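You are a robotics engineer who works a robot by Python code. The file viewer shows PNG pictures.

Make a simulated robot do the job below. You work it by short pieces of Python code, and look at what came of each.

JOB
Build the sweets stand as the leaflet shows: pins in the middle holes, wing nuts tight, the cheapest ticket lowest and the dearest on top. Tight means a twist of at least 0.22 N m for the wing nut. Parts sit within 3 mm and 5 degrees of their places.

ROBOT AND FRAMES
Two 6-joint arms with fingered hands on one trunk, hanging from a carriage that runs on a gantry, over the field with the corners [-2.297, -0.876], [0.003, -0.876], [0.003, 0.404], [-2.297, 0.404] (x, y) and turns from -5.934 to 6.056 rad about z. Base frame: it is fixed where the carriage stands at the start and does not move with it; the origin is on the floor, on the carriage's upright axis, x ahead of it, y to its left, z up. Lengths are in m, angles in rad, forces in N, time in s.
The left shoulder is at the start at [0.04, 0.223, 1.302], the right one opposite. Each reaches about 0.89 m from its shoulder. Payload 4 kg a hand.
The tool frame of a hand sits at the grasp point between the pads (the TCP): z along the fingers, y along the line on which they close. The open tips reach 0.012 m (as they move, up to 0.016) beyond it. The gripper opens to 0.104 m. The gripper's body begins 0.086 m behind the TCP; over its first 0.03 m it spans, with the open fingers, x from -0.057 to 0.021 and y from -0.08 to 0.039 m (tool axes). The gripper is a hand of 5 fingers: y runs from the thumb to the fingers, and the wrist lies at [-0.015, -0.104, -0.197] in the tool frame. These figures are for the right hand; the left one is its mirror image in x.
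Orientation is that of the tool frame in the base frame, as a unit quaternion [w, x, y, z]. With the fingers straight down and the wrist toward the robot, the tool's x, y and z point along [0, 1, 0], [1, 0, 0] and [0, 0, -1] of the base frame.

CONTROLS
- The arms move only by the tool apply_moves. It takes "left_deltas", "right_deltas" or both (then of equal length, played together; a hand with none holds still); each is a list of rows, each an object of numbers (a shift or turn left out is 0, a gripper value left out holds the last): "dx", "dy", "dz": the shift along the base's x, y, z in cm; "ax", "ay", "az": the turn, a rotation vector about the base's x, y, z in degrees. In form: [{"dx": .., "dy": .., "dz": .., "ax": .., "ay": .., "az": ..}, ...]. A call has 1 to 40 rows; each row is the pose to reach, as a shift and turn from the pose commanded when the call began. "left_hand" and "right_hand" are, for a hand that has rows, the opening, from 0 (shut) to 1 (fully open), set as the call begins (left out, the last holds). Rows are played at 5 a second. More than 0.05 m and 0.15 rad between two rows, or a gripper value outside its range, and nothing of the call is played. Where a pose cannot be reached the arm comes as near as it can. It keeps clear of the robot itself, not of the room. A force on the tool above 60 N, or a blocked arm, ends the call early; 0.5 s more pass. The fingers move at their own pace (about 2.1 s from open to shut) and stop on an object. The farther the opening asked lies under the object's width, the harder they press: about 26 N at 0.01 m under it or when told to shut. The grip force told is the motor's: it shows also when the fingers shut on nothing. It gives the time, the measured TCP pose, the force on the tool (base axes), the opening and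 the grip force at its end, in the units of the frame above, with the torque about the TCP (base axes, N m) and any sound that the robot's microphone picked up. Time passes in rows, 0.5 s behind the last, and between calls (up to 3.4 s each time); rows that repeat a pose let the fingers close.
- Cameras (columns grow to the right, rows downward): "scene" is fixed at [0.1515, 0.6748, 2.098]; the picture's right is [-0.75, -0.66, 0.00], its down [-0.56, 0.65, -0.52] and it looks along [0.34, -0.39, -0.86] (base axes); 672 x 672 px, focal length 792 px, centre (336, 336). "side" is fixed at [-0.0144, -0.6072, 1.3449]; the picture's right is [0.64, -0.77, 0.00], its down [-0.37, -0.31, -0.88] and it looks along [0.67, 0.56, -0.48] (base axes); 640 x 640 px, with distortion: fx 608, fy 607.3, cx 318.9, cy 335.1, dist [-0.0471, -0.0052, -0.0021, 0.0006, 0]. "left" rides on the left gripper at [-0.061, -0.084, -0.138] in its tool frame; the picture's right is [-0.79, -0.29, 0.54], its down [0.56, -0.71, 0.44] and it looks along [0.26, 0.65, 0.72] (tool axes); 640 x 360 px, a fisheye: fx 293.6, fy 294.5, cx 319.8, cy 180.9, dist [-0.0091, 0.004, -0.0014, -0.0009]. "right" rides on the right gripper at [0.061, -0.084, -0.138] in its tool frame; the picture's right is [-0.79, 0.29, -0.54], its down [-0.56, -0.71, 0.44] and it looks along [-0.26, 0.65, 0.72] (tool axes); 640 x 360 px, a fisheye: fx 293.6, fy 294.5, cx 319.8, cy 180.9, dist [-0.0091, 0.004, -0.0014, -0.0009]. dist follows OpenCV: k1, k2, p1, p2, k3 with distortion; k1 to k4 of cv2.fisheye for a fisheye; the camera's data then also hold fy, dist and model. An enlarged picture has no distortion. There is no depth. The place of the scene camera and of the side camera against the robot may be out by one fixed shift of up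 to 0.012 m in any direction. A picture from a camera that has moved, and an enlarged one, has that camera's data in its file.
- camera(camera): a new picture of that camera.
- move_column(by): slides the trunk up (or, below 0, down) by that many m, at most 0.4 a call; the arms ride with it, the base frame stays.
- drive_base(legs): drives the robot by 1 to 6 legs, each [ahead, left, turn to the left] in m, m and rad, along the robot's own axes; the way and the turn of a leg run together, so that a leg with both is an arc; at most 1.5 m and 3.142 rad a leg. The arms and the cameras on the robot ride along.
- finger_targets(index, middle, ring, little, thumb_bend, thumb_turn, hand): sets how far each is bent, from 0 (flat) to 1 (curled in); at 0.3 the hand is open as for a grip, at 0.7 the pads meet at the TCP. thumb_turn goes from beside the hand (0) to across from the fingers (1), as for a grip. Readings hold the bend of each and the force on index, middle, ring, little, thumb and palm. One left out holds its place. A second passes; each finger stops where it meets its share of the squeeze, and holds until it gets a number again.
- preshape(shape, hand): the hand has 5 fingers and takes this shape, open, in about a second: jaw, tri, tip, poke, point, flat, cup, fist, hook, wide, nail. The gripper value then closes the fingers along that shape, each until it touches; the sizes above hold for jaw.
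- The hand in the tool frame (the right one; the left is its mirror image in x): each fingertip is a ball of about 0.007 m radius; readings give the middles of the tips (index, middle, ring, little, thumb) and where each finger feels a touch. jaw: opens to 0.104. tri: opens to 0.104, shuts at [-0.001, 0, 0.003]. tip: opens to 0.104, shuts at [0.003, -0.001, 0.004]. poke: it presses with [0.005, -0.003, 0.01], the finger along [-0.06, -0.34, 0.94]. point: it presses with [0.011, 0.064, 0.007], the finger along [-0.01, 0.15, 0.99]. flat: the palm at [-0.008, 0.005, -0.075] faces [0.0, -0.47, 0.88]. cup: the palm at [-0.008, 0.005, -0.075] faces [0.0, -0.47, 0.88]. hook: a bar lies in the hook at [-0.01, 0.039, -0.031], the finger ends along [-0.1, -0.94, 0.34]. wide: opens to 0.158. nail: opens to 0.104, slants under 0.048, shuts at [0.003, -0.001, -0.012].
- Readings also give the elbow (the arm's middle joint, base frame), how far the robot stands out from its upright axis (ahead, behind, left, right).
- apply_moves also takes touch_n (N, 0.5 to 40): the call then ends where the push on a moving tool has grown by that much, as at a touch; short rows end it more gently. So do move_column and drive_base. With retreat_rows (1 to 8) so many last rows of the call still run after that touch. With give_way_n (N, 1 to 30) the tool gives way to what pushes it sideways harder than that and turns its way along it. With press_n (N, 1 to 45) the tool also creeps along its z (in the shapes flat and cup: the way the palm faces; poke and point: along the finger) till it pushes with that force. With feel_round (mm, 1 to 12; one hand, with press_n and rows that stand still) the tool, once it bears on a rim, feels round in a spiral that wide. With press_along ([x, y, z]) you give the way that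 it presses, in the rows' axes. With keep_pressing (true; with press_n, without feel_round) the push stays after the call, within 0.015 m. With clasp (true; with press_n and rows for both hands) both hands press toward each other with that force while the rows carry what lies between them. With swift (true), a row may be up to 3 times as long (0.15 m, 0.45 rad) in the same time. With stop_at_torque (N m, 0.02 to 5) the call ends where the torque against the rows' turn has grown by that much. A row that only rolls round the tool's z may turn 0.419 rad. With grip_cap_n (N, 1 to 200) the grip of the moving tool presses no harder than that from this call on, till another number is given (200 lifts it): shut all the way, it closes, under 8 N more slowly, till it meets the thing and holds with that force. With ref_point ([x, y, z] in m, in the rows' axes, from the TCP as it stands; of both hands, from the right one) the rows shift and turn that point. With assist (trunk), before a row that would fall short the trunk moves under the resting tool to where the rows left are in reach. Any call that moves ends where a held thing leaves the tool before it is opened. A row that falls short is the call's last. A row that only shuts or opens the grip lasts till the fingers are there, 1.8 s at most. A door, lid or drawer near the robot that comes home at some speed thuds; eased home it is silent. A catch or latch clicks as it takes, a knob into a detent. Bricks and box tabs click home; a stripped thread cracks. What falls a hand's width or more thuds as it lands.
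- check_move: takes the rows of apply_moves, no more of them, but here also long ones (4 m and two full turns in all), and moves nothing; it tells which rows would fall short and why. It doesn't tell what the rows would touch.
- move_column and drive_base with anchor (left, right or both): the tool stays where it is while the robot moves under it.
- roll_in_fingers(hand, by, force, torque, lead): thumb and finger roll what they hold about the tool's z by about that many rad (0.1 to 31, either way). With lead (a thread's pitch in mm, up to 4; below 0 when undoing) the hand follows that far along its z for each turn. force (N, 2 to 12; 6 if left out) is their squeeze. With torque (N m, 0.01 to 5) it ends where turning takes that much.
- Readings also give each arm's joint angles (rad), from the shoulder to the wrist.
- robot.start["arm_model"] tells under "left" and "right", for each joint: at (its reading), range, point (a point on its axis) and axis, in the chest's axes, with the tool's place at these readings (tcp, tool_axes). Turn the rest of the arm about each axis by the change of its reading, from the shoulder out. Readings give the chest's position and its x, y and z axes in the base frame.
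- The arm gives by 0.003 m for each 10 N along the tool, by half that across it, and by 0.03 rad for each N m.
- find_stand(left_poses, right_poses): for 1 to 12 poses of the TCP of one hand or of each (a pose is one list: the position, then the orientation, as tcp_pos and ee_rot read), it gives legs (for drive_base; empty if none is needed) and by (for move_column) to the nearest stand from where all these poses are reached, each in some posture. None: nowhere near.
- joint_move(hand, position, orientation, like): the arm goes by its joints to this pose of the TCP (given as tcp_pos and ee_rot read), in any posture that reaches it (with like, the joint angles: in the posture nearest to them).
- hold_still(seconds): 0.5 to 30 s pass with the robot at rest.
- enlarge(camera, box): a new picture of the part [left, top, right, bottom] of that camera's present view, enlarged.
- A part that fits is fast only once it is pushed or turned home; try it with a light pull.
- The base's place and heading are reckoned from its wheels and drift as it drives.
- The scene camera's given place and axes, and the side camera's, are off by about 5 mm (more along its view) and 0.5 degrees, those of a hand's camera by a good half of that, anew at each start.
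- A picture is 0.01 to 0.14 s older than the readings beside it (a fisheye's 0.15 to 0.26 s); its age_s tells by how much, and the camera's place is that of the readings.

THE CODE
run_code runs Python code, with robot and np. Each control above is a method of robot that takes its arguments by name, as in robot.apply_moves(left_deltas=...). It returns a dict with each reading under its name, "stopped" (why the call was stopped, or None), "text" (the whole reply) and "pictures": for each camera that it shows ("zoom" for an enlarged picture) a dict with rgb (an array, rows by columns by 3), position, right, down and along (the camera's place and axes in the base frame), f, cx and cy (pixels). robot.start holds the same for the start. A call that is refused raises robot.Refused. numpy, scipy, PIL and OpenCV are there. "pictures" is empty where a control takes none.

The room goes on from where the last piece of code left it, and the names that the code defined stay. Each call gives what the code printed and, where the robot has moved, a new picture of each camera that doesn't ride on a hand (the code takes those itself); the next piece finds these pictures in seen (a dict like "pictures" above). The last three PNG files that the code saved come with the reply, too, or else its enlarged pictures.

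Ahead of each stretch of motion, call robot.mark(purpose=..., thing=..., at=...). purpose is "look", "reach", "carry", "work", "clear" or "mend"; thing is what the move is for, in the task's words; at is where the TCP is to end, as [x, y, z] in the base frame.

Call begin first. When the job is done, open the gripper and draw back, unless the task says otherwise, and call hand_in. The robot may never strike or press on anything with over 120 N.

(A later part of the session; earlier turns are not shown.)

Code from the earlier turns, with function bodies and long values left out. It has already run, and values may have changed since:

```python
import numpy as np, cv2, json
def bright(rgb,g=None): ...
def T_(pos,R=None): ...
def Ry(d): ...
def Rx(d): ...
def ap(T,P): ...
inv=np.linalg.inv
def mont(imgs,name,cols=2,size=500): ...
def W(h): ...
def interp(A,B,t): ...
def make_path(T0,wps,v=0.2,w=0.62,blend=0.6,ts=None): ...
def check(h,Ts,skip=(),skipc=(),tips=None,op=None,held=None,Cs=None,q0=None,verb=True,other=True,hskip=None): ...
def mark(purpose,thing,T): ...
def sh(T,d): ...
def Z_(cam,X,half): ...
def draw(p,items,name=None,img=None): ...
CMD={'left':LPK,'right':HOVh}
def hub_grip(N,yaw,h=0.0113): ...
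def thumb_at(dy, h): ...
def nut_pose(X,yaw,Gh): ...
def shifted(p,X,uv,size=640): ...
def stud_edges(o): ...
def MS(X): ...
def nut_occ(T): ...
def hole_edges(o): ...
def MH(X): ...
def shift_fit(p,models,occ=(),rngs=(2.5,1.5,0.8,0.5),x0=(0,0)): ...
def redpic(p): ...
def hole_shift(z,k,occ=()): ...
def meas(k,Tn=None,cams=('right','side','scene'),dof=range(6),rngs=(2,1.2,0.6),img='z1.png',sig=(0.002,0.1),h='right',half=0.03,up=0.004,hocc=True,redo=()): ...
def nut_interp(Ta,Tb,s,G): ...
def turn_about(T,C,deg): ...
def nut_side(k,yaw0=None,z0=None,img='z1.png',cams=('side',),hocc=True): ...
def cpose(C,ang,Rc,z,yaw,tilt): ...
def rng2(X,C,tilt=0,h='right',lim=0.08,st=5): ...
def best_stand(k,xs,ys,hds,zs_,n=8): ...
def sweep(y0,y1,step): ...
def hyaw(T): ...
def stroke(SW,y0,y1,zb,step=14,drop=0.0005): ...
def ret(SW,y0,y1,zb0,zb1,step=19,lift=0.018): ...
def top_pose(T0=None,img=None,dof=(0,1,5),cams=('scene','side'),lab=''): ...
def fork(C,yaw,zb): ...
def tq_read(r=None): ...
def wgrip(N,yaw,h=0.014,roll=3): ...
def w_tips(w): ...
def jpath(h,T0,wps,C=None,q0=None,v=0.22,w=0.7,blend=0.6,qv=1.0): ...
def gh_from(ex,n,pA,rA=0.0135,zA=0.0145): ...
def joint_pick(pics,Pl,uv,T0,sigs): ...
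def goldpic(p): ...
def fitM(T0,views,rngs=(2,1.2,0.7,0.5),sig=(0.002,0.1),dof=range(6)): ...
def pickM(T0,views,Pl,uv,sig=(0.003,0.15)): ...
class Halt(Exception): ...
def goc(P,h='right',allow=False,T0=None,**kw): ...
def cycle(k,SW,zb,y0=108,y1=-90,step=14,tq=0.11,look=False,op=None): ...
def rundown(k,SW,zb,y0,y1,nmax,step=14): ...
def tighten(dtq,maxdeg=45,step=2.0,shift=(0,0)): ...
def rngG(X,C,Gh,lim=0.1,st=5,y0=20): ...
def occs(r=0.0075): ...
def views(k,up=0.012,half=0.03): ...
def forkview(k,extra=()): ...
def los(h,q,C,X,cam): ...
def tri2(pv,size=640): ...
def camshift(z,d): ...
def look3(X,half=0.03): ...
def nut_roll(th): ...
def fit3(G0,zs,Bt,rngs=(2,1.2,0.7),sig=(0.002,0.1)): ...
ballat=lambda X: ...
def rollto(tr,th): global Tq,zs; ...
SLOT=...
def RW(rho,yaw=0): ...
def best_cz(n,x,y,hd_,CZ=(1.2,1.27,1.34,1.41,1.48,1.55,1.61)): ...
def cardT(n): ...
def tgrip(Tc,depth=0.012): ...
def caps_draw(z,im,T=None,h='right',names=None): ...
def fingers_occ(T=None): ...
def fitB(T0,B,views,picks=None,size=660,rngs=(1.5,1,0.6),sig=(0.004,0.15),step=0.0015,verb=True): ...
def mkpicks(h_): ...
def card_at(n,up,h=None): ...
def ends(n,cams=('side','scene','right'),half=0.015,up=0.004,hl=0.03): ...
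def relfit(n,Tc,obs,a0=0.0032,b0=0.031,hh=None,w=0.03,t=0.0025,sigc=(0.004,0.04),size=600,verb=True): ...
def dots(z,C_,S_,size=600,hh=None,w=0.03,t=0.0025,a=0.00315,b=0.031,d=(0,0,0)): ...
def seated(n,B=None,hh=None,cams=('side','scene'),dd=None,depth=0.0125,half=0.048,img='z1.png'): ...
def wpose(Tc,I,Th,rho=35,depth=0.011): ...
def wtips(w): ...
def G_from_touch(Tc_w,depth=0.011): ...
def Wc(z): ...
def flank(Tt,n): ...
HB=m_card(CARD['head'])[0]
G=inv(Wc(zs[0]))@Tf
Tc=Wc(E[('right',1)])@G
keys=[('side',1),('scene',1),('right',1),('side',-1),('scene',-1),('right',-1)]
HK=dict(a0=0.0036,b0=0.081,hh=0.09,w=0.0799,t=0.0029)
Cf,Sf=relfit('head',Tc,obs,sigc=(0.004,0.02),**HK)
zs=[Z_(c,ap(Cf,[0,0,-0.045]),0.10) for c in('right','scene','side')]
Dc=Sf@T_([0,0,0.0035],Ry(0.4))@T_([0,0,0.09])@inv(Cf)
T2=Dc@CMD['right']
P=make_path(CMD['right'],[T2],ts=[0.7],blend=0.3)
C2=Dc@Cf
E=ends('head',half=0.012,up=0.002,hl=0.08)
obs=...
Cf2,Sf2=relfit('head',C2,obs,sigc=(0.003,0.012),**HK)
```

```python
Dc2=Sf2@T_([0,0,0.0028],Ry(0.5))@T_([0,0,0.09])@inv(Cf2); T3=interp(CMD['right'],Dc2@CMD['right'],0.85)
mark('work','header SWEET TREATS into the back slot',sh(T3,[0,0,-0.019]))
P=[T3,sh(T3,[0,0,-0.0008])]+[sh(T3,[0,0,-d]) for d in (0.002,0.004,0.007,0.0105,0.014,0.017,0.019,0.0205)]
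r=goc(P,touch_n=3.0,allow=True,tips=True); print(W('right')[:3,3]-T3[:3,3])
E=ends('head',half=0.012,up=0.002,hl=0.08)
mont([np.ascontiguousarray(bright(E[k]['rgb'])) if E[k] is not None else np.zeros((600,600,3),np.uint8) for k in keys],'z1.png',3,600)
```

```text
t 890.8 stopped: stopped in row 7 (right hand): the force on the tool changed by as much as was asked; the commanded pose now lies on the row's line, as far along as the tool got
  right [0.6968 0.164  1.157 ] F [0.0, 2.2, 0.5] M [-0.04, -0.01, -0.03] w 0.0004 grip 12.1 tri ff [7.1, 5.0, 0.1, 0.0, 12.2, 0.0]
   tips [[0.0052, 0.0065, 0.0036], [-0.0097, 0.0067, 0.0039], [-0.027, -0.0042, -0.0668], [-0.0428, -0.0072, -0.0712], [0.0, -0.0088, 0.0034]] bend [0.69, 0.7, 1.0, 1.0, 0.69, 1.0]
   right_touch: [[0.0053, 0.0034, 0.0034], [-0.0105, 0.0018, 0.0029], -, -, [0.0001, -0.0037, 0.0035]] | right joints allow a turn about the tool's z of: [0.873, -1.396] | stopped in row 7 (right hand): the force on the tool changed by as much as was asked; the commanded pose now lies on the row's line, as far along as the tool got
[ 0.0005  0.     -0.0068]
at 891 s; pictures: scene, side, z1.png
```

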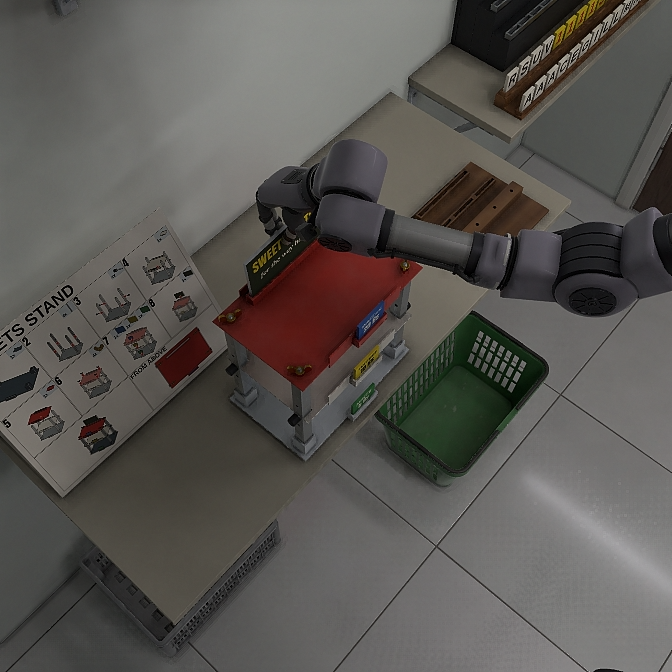

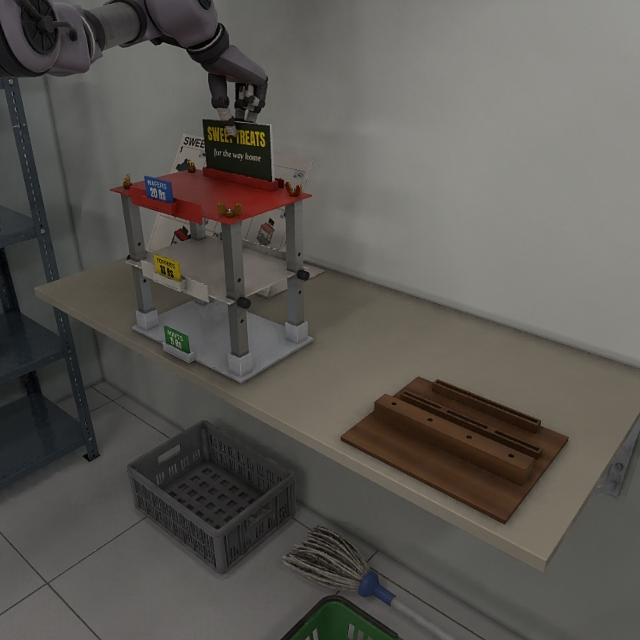

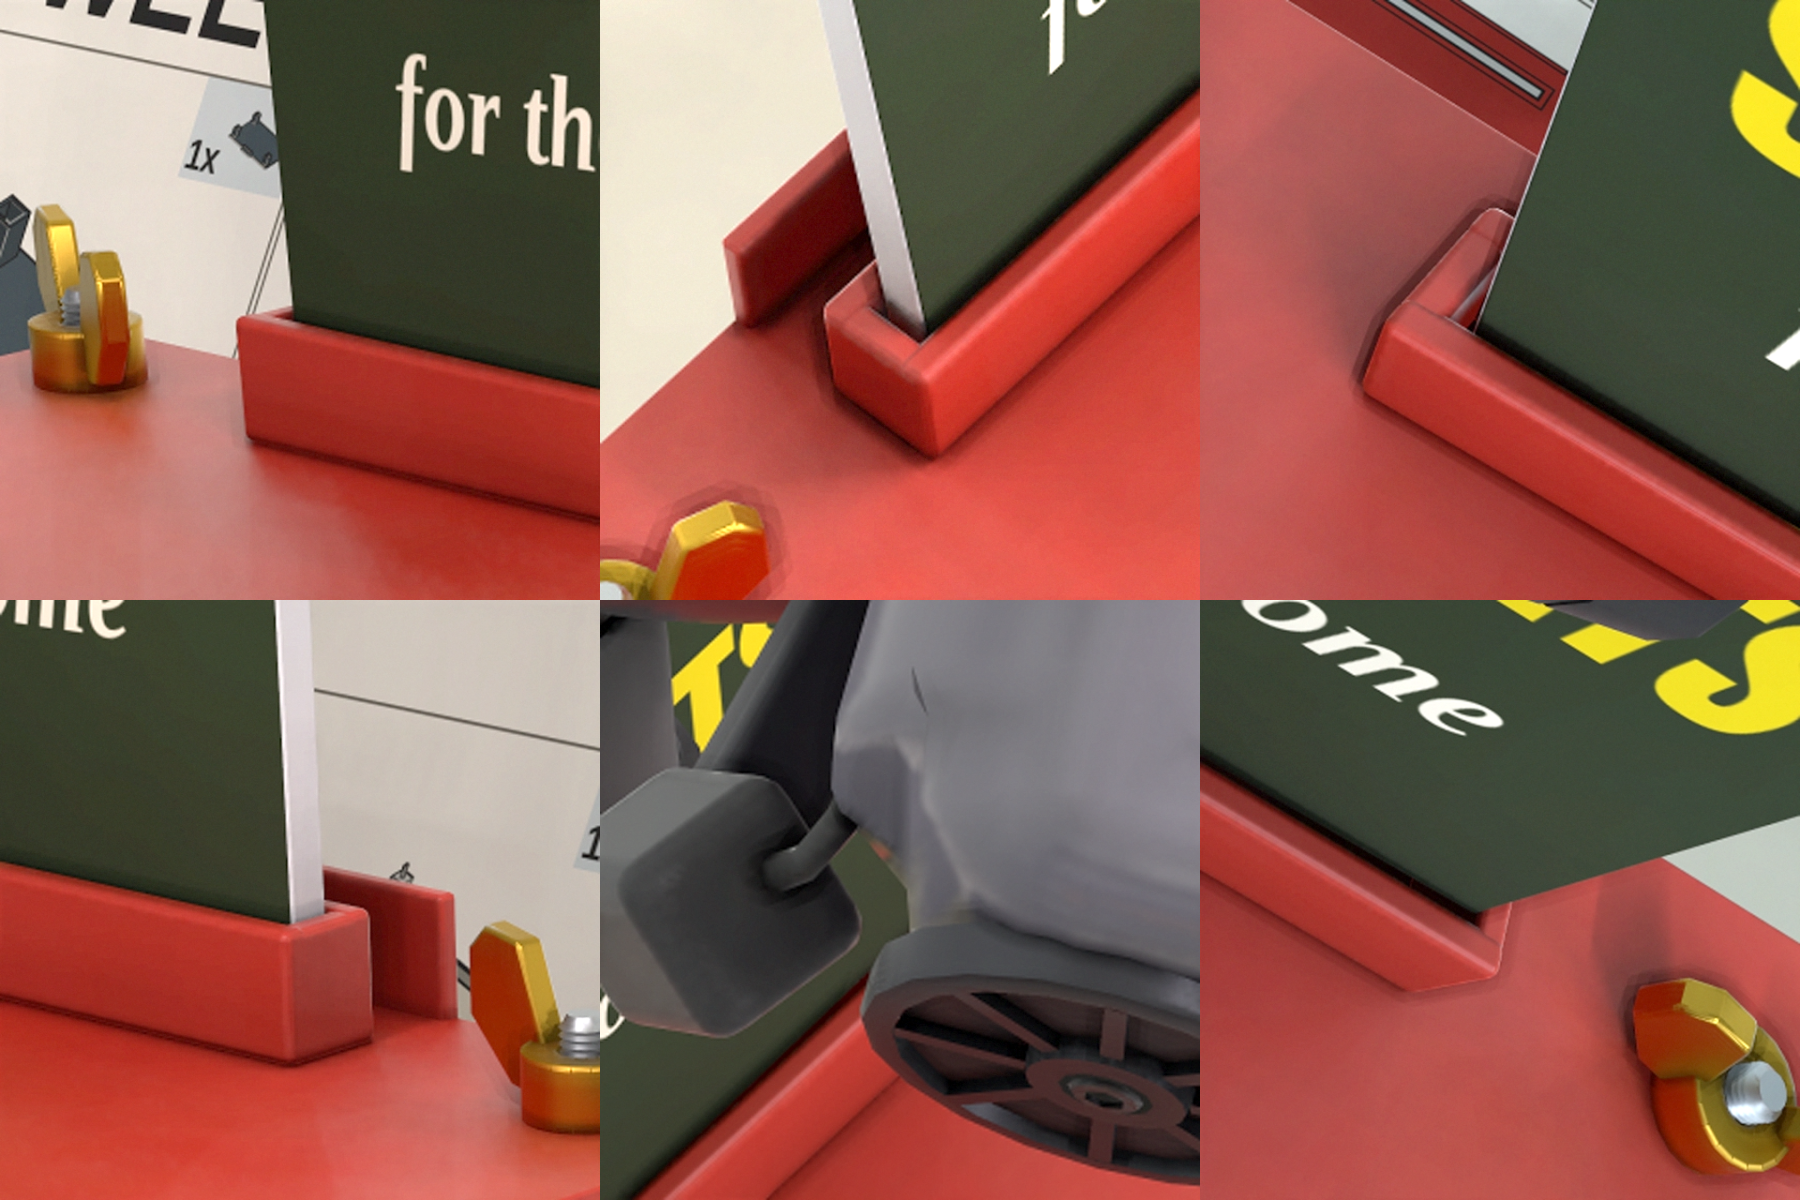

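```python
Cg=sh(Dc2@Cf2,[0,0,-0.009])
ZT={(c,s):Z_(c,ap(Cg,[0,s*0.08,0]),0.012) for c in('side','scene','right') for s in(1,-1)}
kk=[('side',1),('scene',1),('right',1),('side',-1),('scene',-1),('right',-1)]
mont([np.ascontiguousarray(bright(ZT[k]['rgb'])) if ZT[k] is not None else np.zeros((600,600,3),np.uint8) for k in kk],'z1.png',3,600)
```

```text
at 891 s; pictures: z1.png
```

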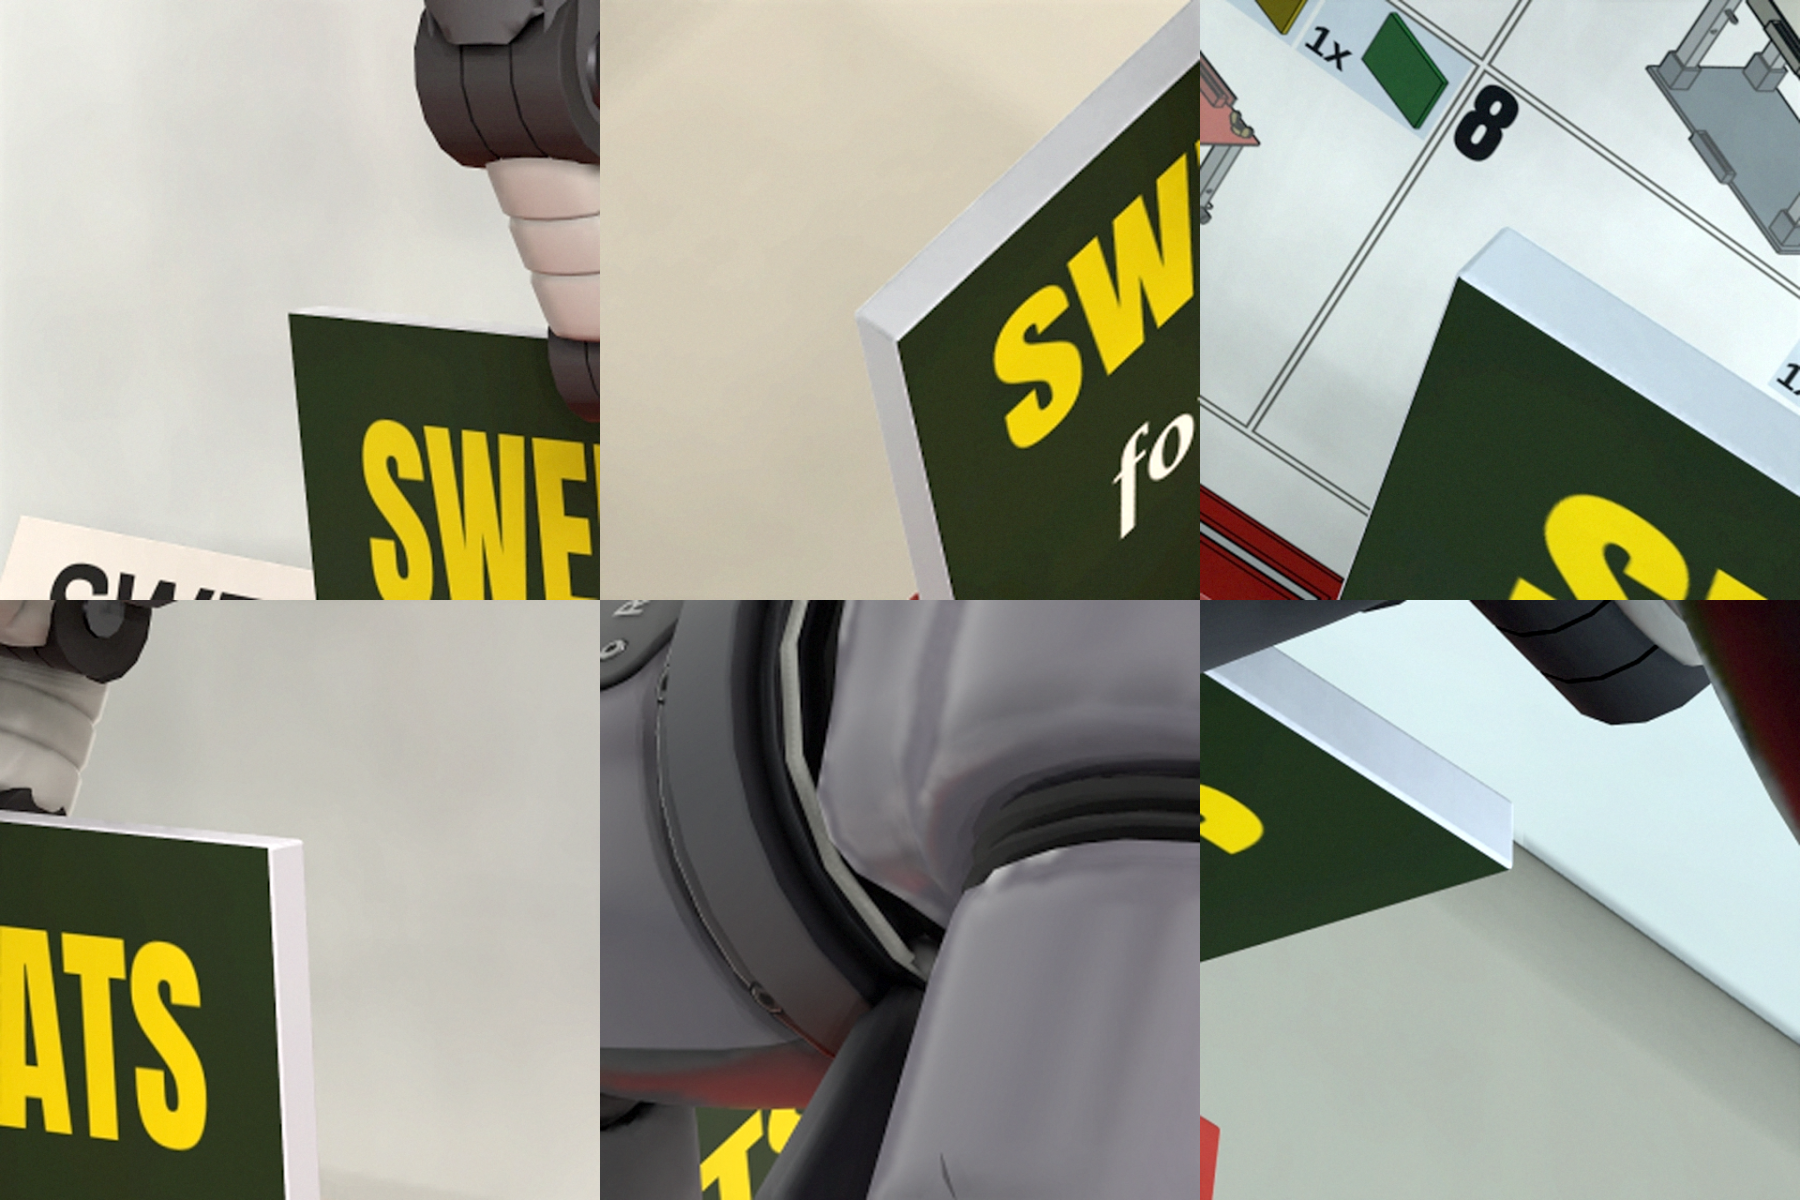

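```python
obs=[(ZT[('side',1)],'C',(-1,1,0),(289,314)),(ZT[('scene',1)],'C',(-1,1,0),(297,343)),(ZT[('scene',1)],'C',(1,1,0),(256,316)),
(ZT[('right',1)],'C',(-1,1,0),(258,276)),(ZT[('right',1)],'C',(1,1,0),(306,226)),(ZT[('side',-1)],'C',(-1,-1,0),(268,250)),(ZT[('side',-1)],'C',(1,-1,0),(302,240)),
(ZT[('right',-1)],'C',(-1,-1,0),(311,269)),(ZT[('right',-1)],'C',(1,-1,0),(313,203)),
(E[('side',1)],'S',(-1,1,0),(273,315)),(E[('scene',1)],'S',(1,1,0),(268,309)),(E[('scene',1)],'S',(-1,1,0),(317,345)),(E[('right',1)],'S',(-1,1,0),(249,318)),
(E[('side',-1)],'S',(-1,-1,0),(290,324)),(E[('side',-1)],'S',(1,-1,0),(339,311)),(E[('right',-1)],'S',(-1,-1,0),(279,329))]
Cf3,Sf3=relfit('head',Cg,obs,sigc=(0.004,0.015),**HK); print(np.round(inv(Sf3)@Cf3,4))
```

```text
res [-0.  -0.2 -0.1  0.2 -0.2 -0.1 -0.1  0.2  0.1  0.1  0.  -0.2  0.1  0.1 -0.   0.2 -0.1 -0.   0.1  0.1 -0.  -0.3  0.5  0.1 -0.2 -0.3 -0.   0.1 -0.4  0.1  0.7
 -0.2]
  slot 7.9 x 163.3 yaw +0.25 {'right': [0.7, 1.3, 1.1], 'scene': [-0.9, 0.5, -0.7], 'side': [0.5, 0.0, 0.5]}
  card bottom in slot frame: left [ 1.51 78.98 -7.63] right [  1.54 -80.71  -1.7 ] lean 0.3 sd [0.65 0.19 0.19]
[[ 1.     -0.0002  0.0061  0.0021]
 [-0.      0.9993  0.0371  0.0025]
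 [-0.0061 -0.0371  0.9993  0.0853]
 [ 0.      0.      0.      1.    ]]
at 891 s; pictures: none, as the robot has not moved
```

```python
pb=ap(Cf3,[0,0,-0.09]); T0=CMD['right']
def st(f,d): return sh(T_(pb,Rx(2.0*f))@T_(-pb)@T0,[0,0.0012*f,-d])
P=[st(0.4,0.0005),st(0.8,0.002),st(1,0.004),st(1,0.007),st(1,0.0095),st(1,0.0115),st(1,0.013)]
r=goc(P,touch_n=4.0,allow=True,tips=True); print(W('right')[:3,3]-T0[:3,3])
Cg=card_at('head',-0.016,0.09)
ZT={(c,s):Z_(c,ap(Cg,[0,s*0.08,0]),0.012) for c in('side','scene','right') for s in(1,-1)}
E=ends('head',half=0.012,up=0.002,hl=0.08)
mont([np.ascontiguousarray(bright(ZT[k]['rgb'])) for k in kk],'z1.png',3,600)
mont([np.ascontiguousarray(bright(E[k]['rgb'])) for k in kk],'z2.png',3,600)
```

```text
t 892.2 stopped: stopped in row 5 (right hand): the force on the tool changed by as much as was asked; the commanded pose now lies on the row's line, as far along as the tool got
  right [0.697  0.1623 1.1577] F [-0.2, 2.4, 2.4] M [-0.01, 0.02, -0.01] w 0.0003 grip 12.0 tri ff [7.9, 4.5, 0.0, 0.0, 12.7, 0.0]
   tips [[0.0052, 0.0065, 0.0036], [-0.0097, 0.0067, 0.0039], [-0.027, -0.0042, -0.0668], [-0.0428, -0.0072, -0.0712], [0.0, -0.0088, 0.0034]] bend [0.69, 0.7, 1.0, 1.0, 0.7, 1.0]
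   right_touch: [[0.0059, 0.0028, 0.0044], [-0.0098, 0.0016, 0.003], -, -, [-0.0005, -0.004, 0.0028]] | right joints allow a turn about the tool's z of: [1.047, -1.396] | stopped in row 5 (right hand): the force on the tool changed by as much as was asked; the commanded pose now lies on the row's line, as far along as the tool got
[ 0.0002 -0.0017  0.0007]
at 892 s; pictures: scene, side, z1.png, z2.png
```

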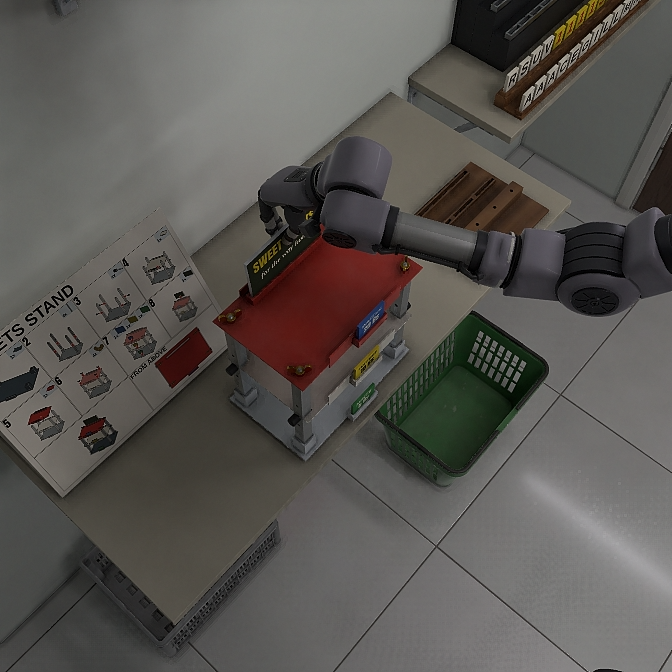

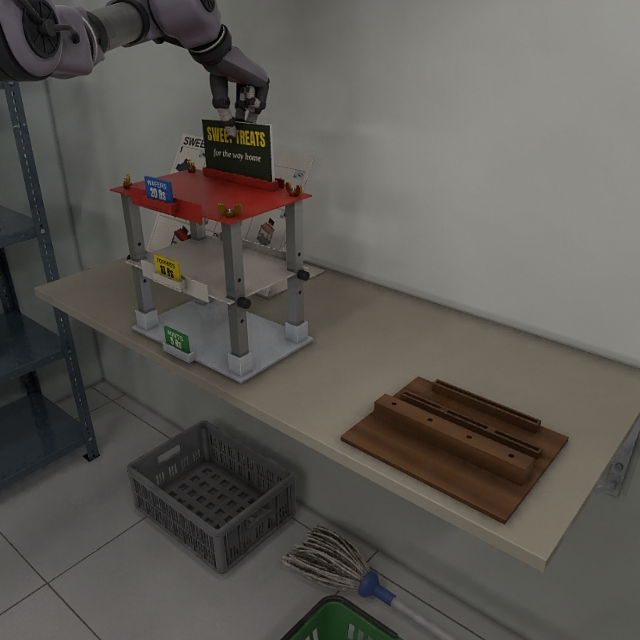

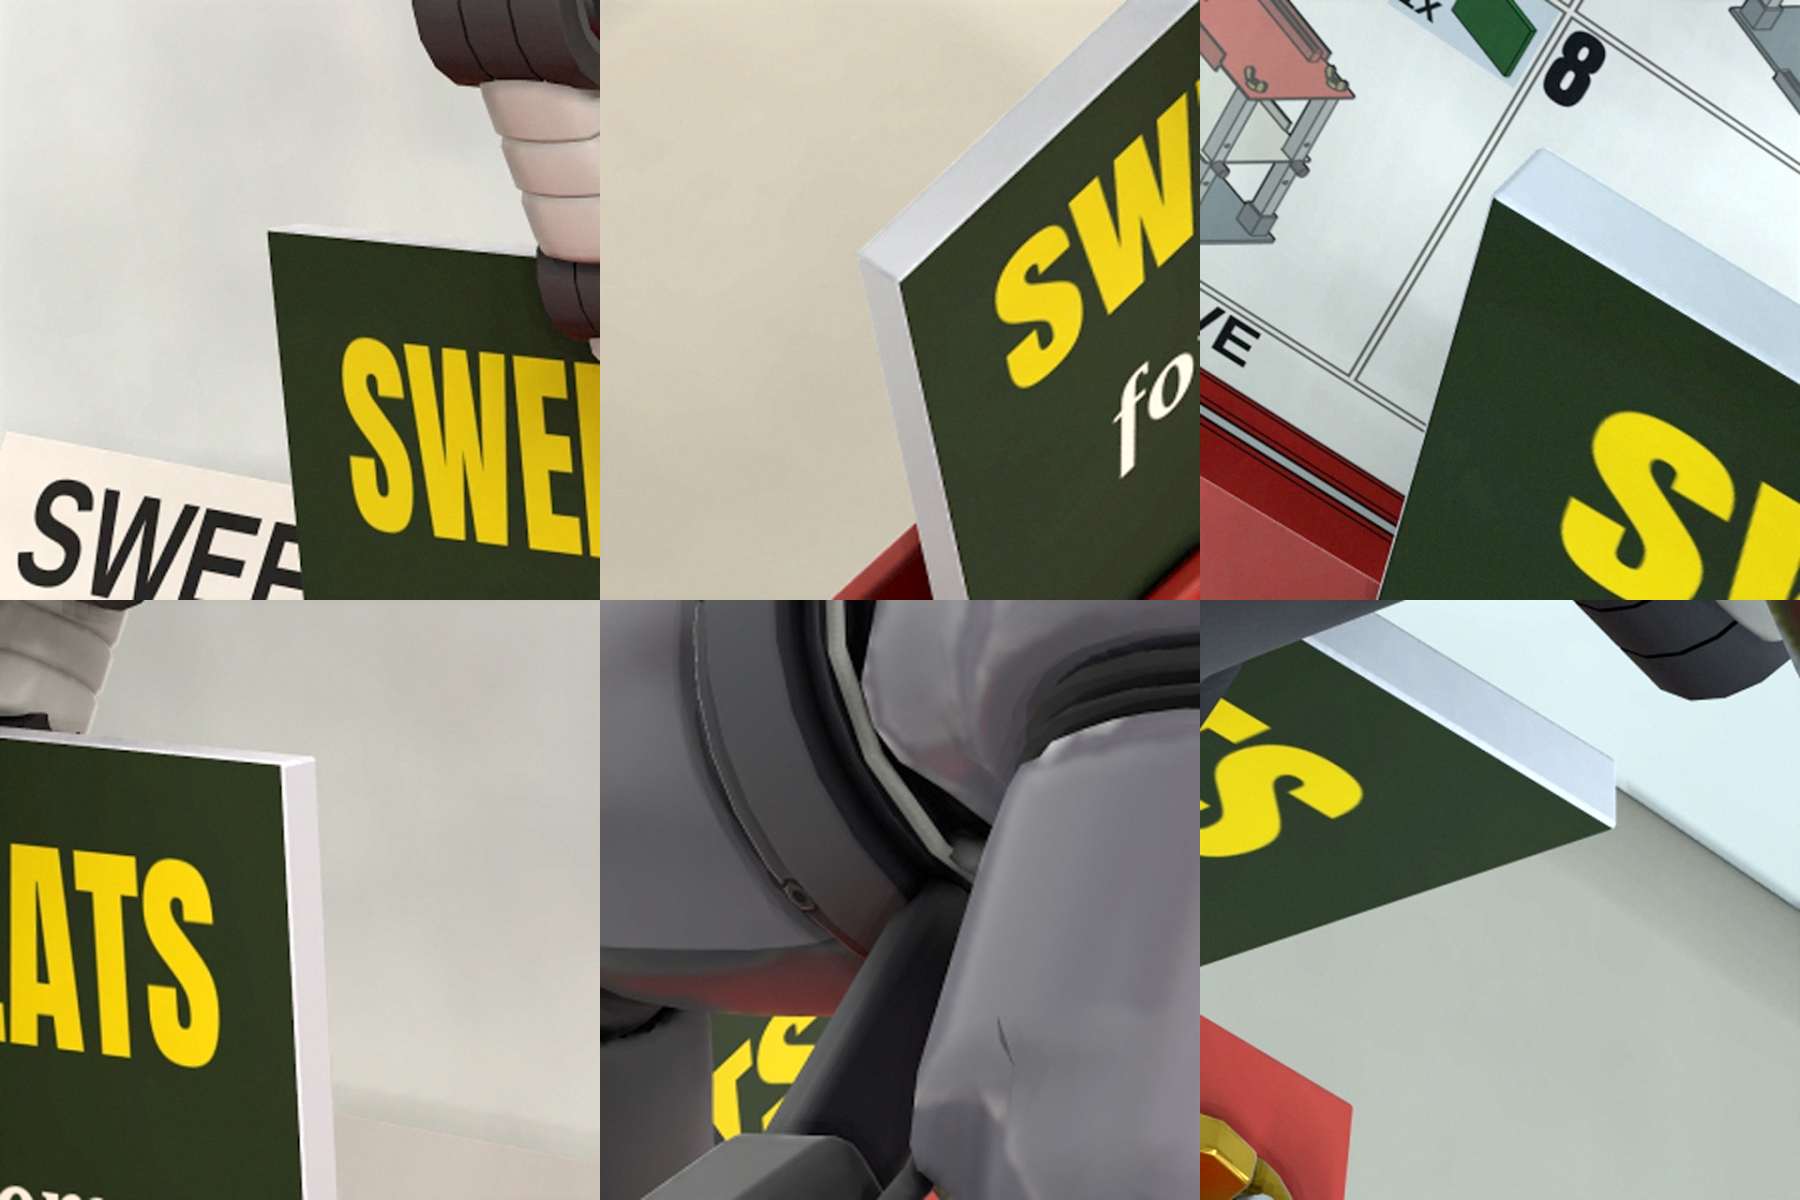

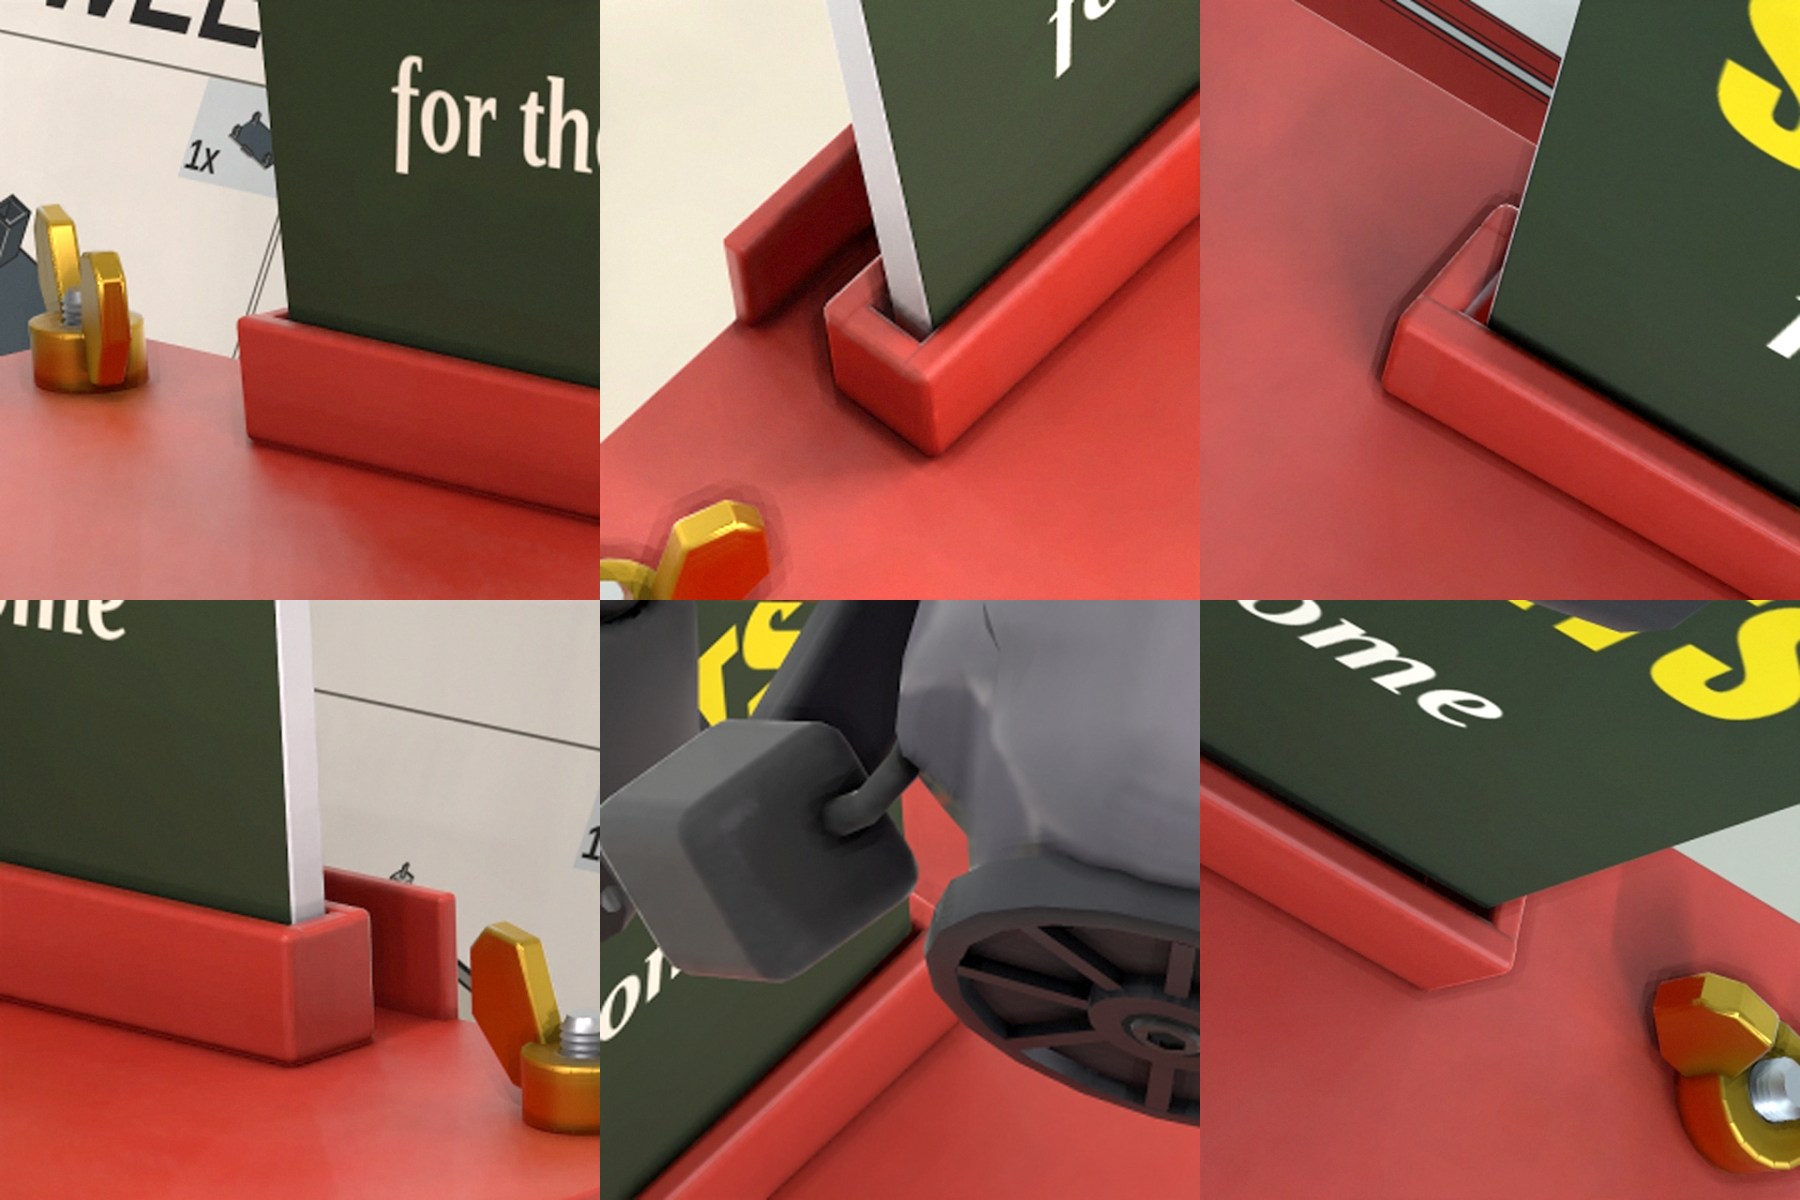

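```python
mark('mend','header SWEET TREATS: free its right corner',sh(CMD['right'],[0,0.0022,0.0015]))
T0=CMD['right']; T1=sh(T0,[0,0.0022,0.0015])
r=goc([interp(T0,T1,0.6),T1,T1],tips=True); print(r['right_mean force'])
E=ends('head',half=0.012,up=0.002,hl=0.08)
ZT={(c,s):Z_(c,ap(Cg,[0,s*0.08,0.01]),0.012) for c in('side','scene','right') for s in(1,-1)}
mont([np.ascontiguousarray(bright(ZT[k]['rgb'])) for k in kk],'z1.png',3,600)
mont([np.ascontiguousarray(bright(E[k]['rgb'])) for k in kk],'z2.png',3,600)
```

```text
t 893.0 stopped: None
  right [0.6969 0.1626 1.1579] F [-0.1, 0.9, 0.8] M [-0.02, 0.02, 0.0] w 0.0003 grip 12.2 tri ff [7.7, 4.6, 0.1, 0.1, 12.4, 0.0]
   tips [[0.0052, 0.0065, 0.0036], [-0.0097, 0.0067, 0.0039], [-0.027, -0.0042, -0.0668], [-0.0428, -0.0072, -0.0712], [0.0, -0.0088, 0.0034]] bend [0.69, 0.7, 1.0, 1.0, 0.7, 1.0]
   right_touch: [[0.0058, 0.003, 0.0033], [-0.0102, 0.0018, 0.0032], -, -, [-0.0007, -0.004, 0.0032]] | right joints allow a turn about the tool's z of: [1.047, -1.396]
Traceback (most recent call last):
  File "code429", line 3, in <module>
    r=goc([interp(T0,T1,0.6),T1,T1],tips=True); print(r['right_mean force'])
                                                      ~^^^^^^^^^^^^^^^^^^^^
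KeyError: 'right_mean force'
at 893 s; pictures: scene, side
```

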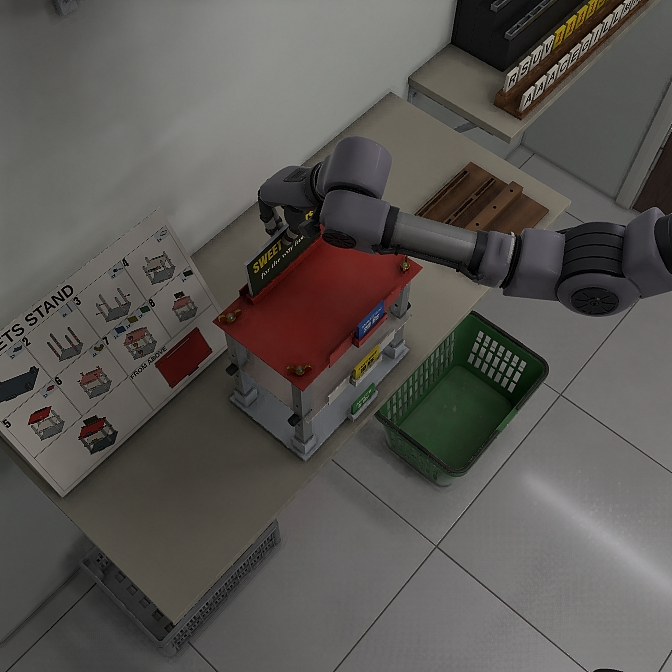

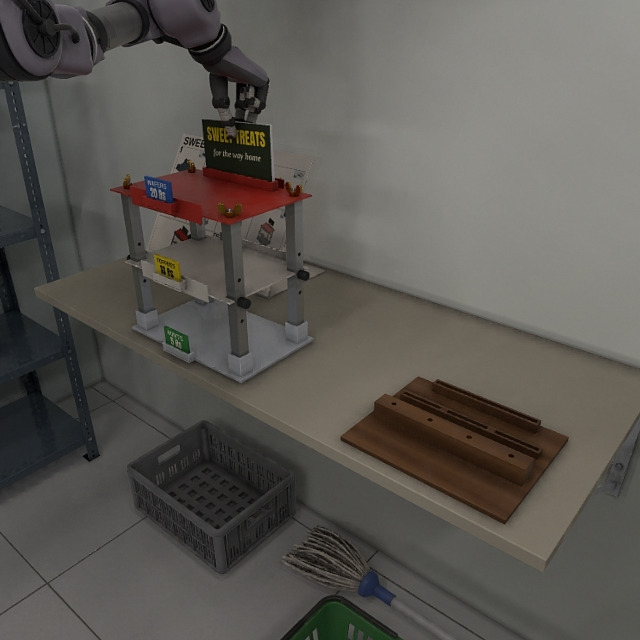

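```python
E=ends('head',half=0.012,up=0.002,hl=0.08)
mont([np.ascontiguousarray(bright(E[k]['rgb'])) for k in kk],'z2.png',3,600)
zz=[Z_('right',ap(SLOT['head'],[0,-0.08,0]),0.004),Z_('scene',ap(SLOT['head'],[0,-0.08,0]),0.004)]
mont([np.ascontiguousarray(bright(z['rgb'])) for z in zz],'z3.png',2,800)
```

```text
at 893 s; pictures: z2.png, z3.png
```

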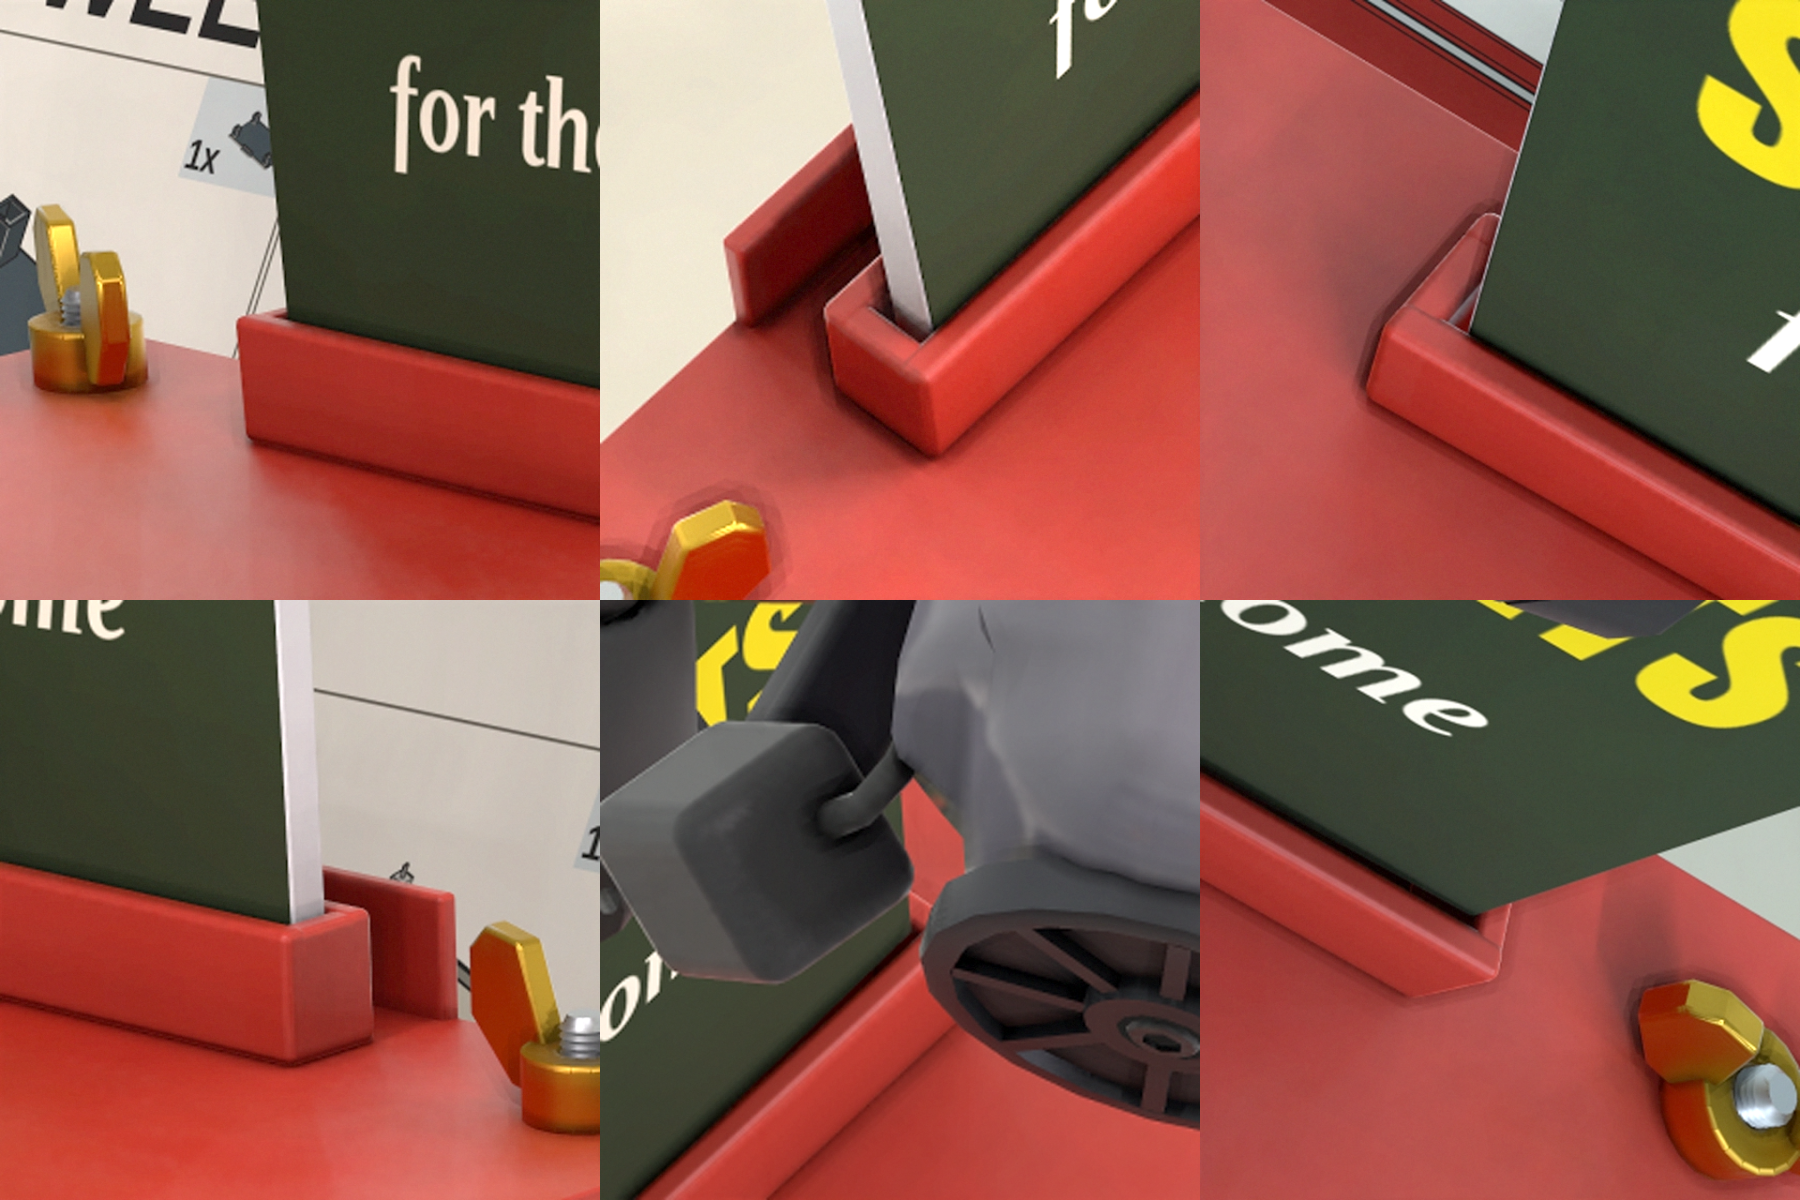

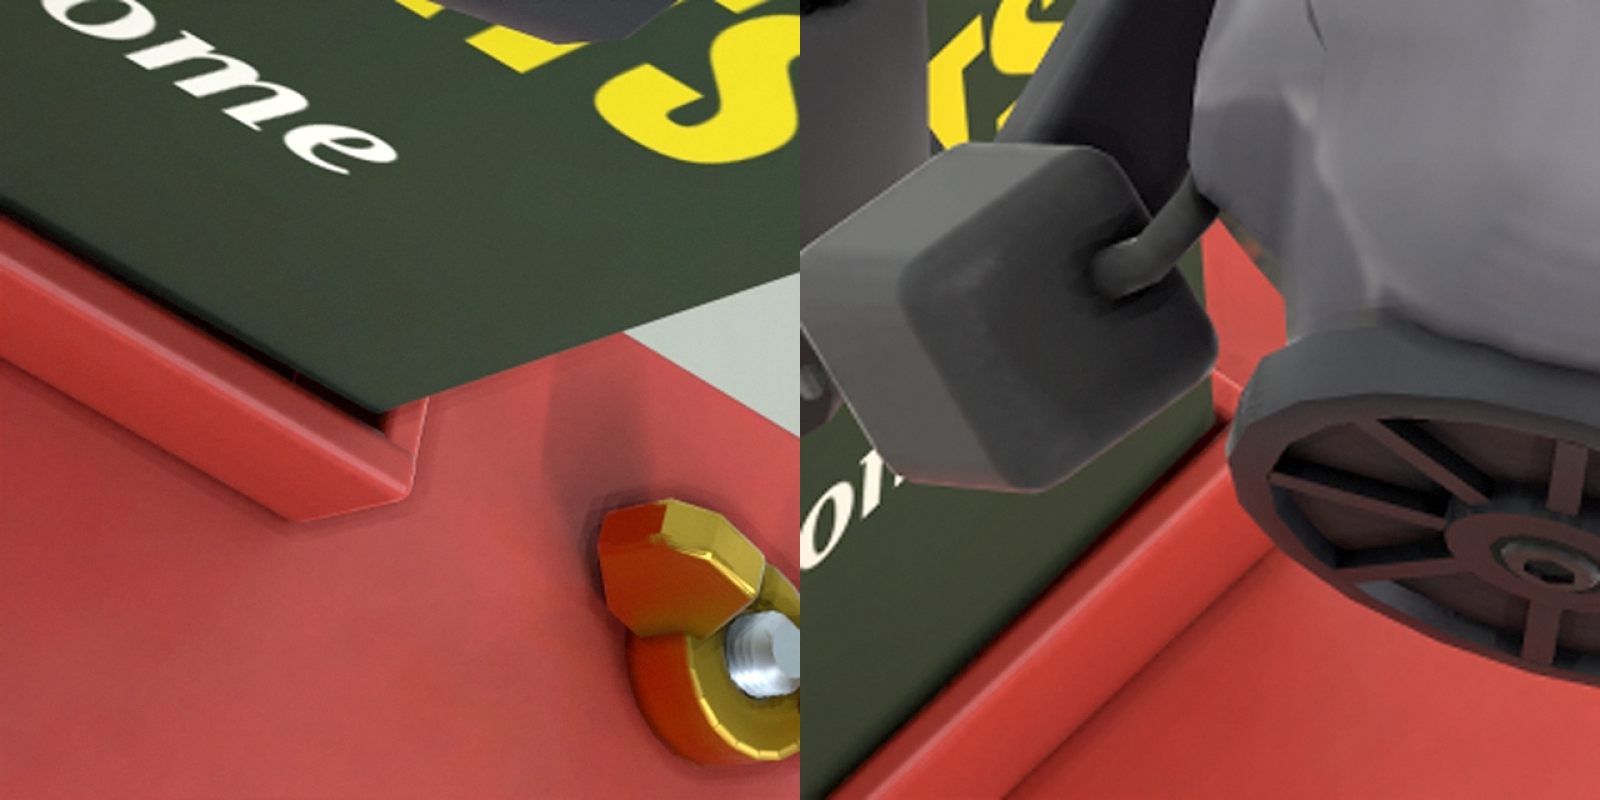

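```python
T0=CMD['right']
def st2(y,d,ro=0): return sh(T_(T0[:3,3],Rx(ro))@T_(-T0[:3,3])@T0,[0,y,-d])
mark('work','header SWEET TREATS into the back slot',st2(0.001,0.012))
P=[st2(0.0012,-0.0005),st2(0.002,-0.0005),st2(0.002,0.001),st2(0.002,0.0035),st2(0.0018,0.006,0.3),st2(0.0012,0.0085,0.7),st2(0.0004,0.0105,1.2),st2(-0.0004,0.0125,1.6)]
r=goc(P,touch_n=4.0,allow=True,tips=True,grip_cap_n=18,right_hand=0.0); print(W('right')[:3,3]-T0[:3,3])
E=ends('head',half=0.012,up=0.002,hl=0.08)
ZT={(c,s):Z_(c,ap(Cg,[0,s*0.08,0.0]),0.012) for c in('side','scene','right') for s in(1,-1)}
mont([np.ascontiguousarray(bright(ZT[k]['rgb'])) for k in kk],'z1.png',3,600)
mont([np.ascontiguousarray(bright(E[k]['rgb'])) for k in kk],'z2.png',3,600)
```

```text
t 895.6 stopped: stopped in row 8 (right hand): the force on the tool changed by as much as was asked; the commanded pose now lies on the row's line, as far along as the tool got
  right [0.6956 0.163  1.1464] F [0.7, -2.3, 0.7] M [-0.02, 0.02, -0.04] w 0.0003 grip 18.3 tri ff [10.7, 6.5, 0.0, 0.0, 17.4, 0.0]
   tips [[0.0052, 0.0065, 0.0036], [-0.0097, 0.0067, 0.0039], [-0.027, -0.0042, -0.0668], [-0.0428, -0.0072, -0.0712], [0.0001, -0.0079, 0.003]] bend [0.69, 0.7, 1.0, 1.0, 0.7, 1.0]
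   right_touch: [[0.006, 0.0034, 0.0039], [-0.0107, 0.0018, 0.004], -, -, [-0.0011, -0.0038, 0.0032]] | right joints allow a turn about the tool's z of: [1.047, -1.222] | stopped in row 8 (right hand): the force on the tool changed by as much as was asked; the commanded pose now lies on the row's line, as far along as the tool got
[-0.0014 -0.0015 -0.0128]
at 896 s; pictures: scene, side, z1.png, z2.png
```

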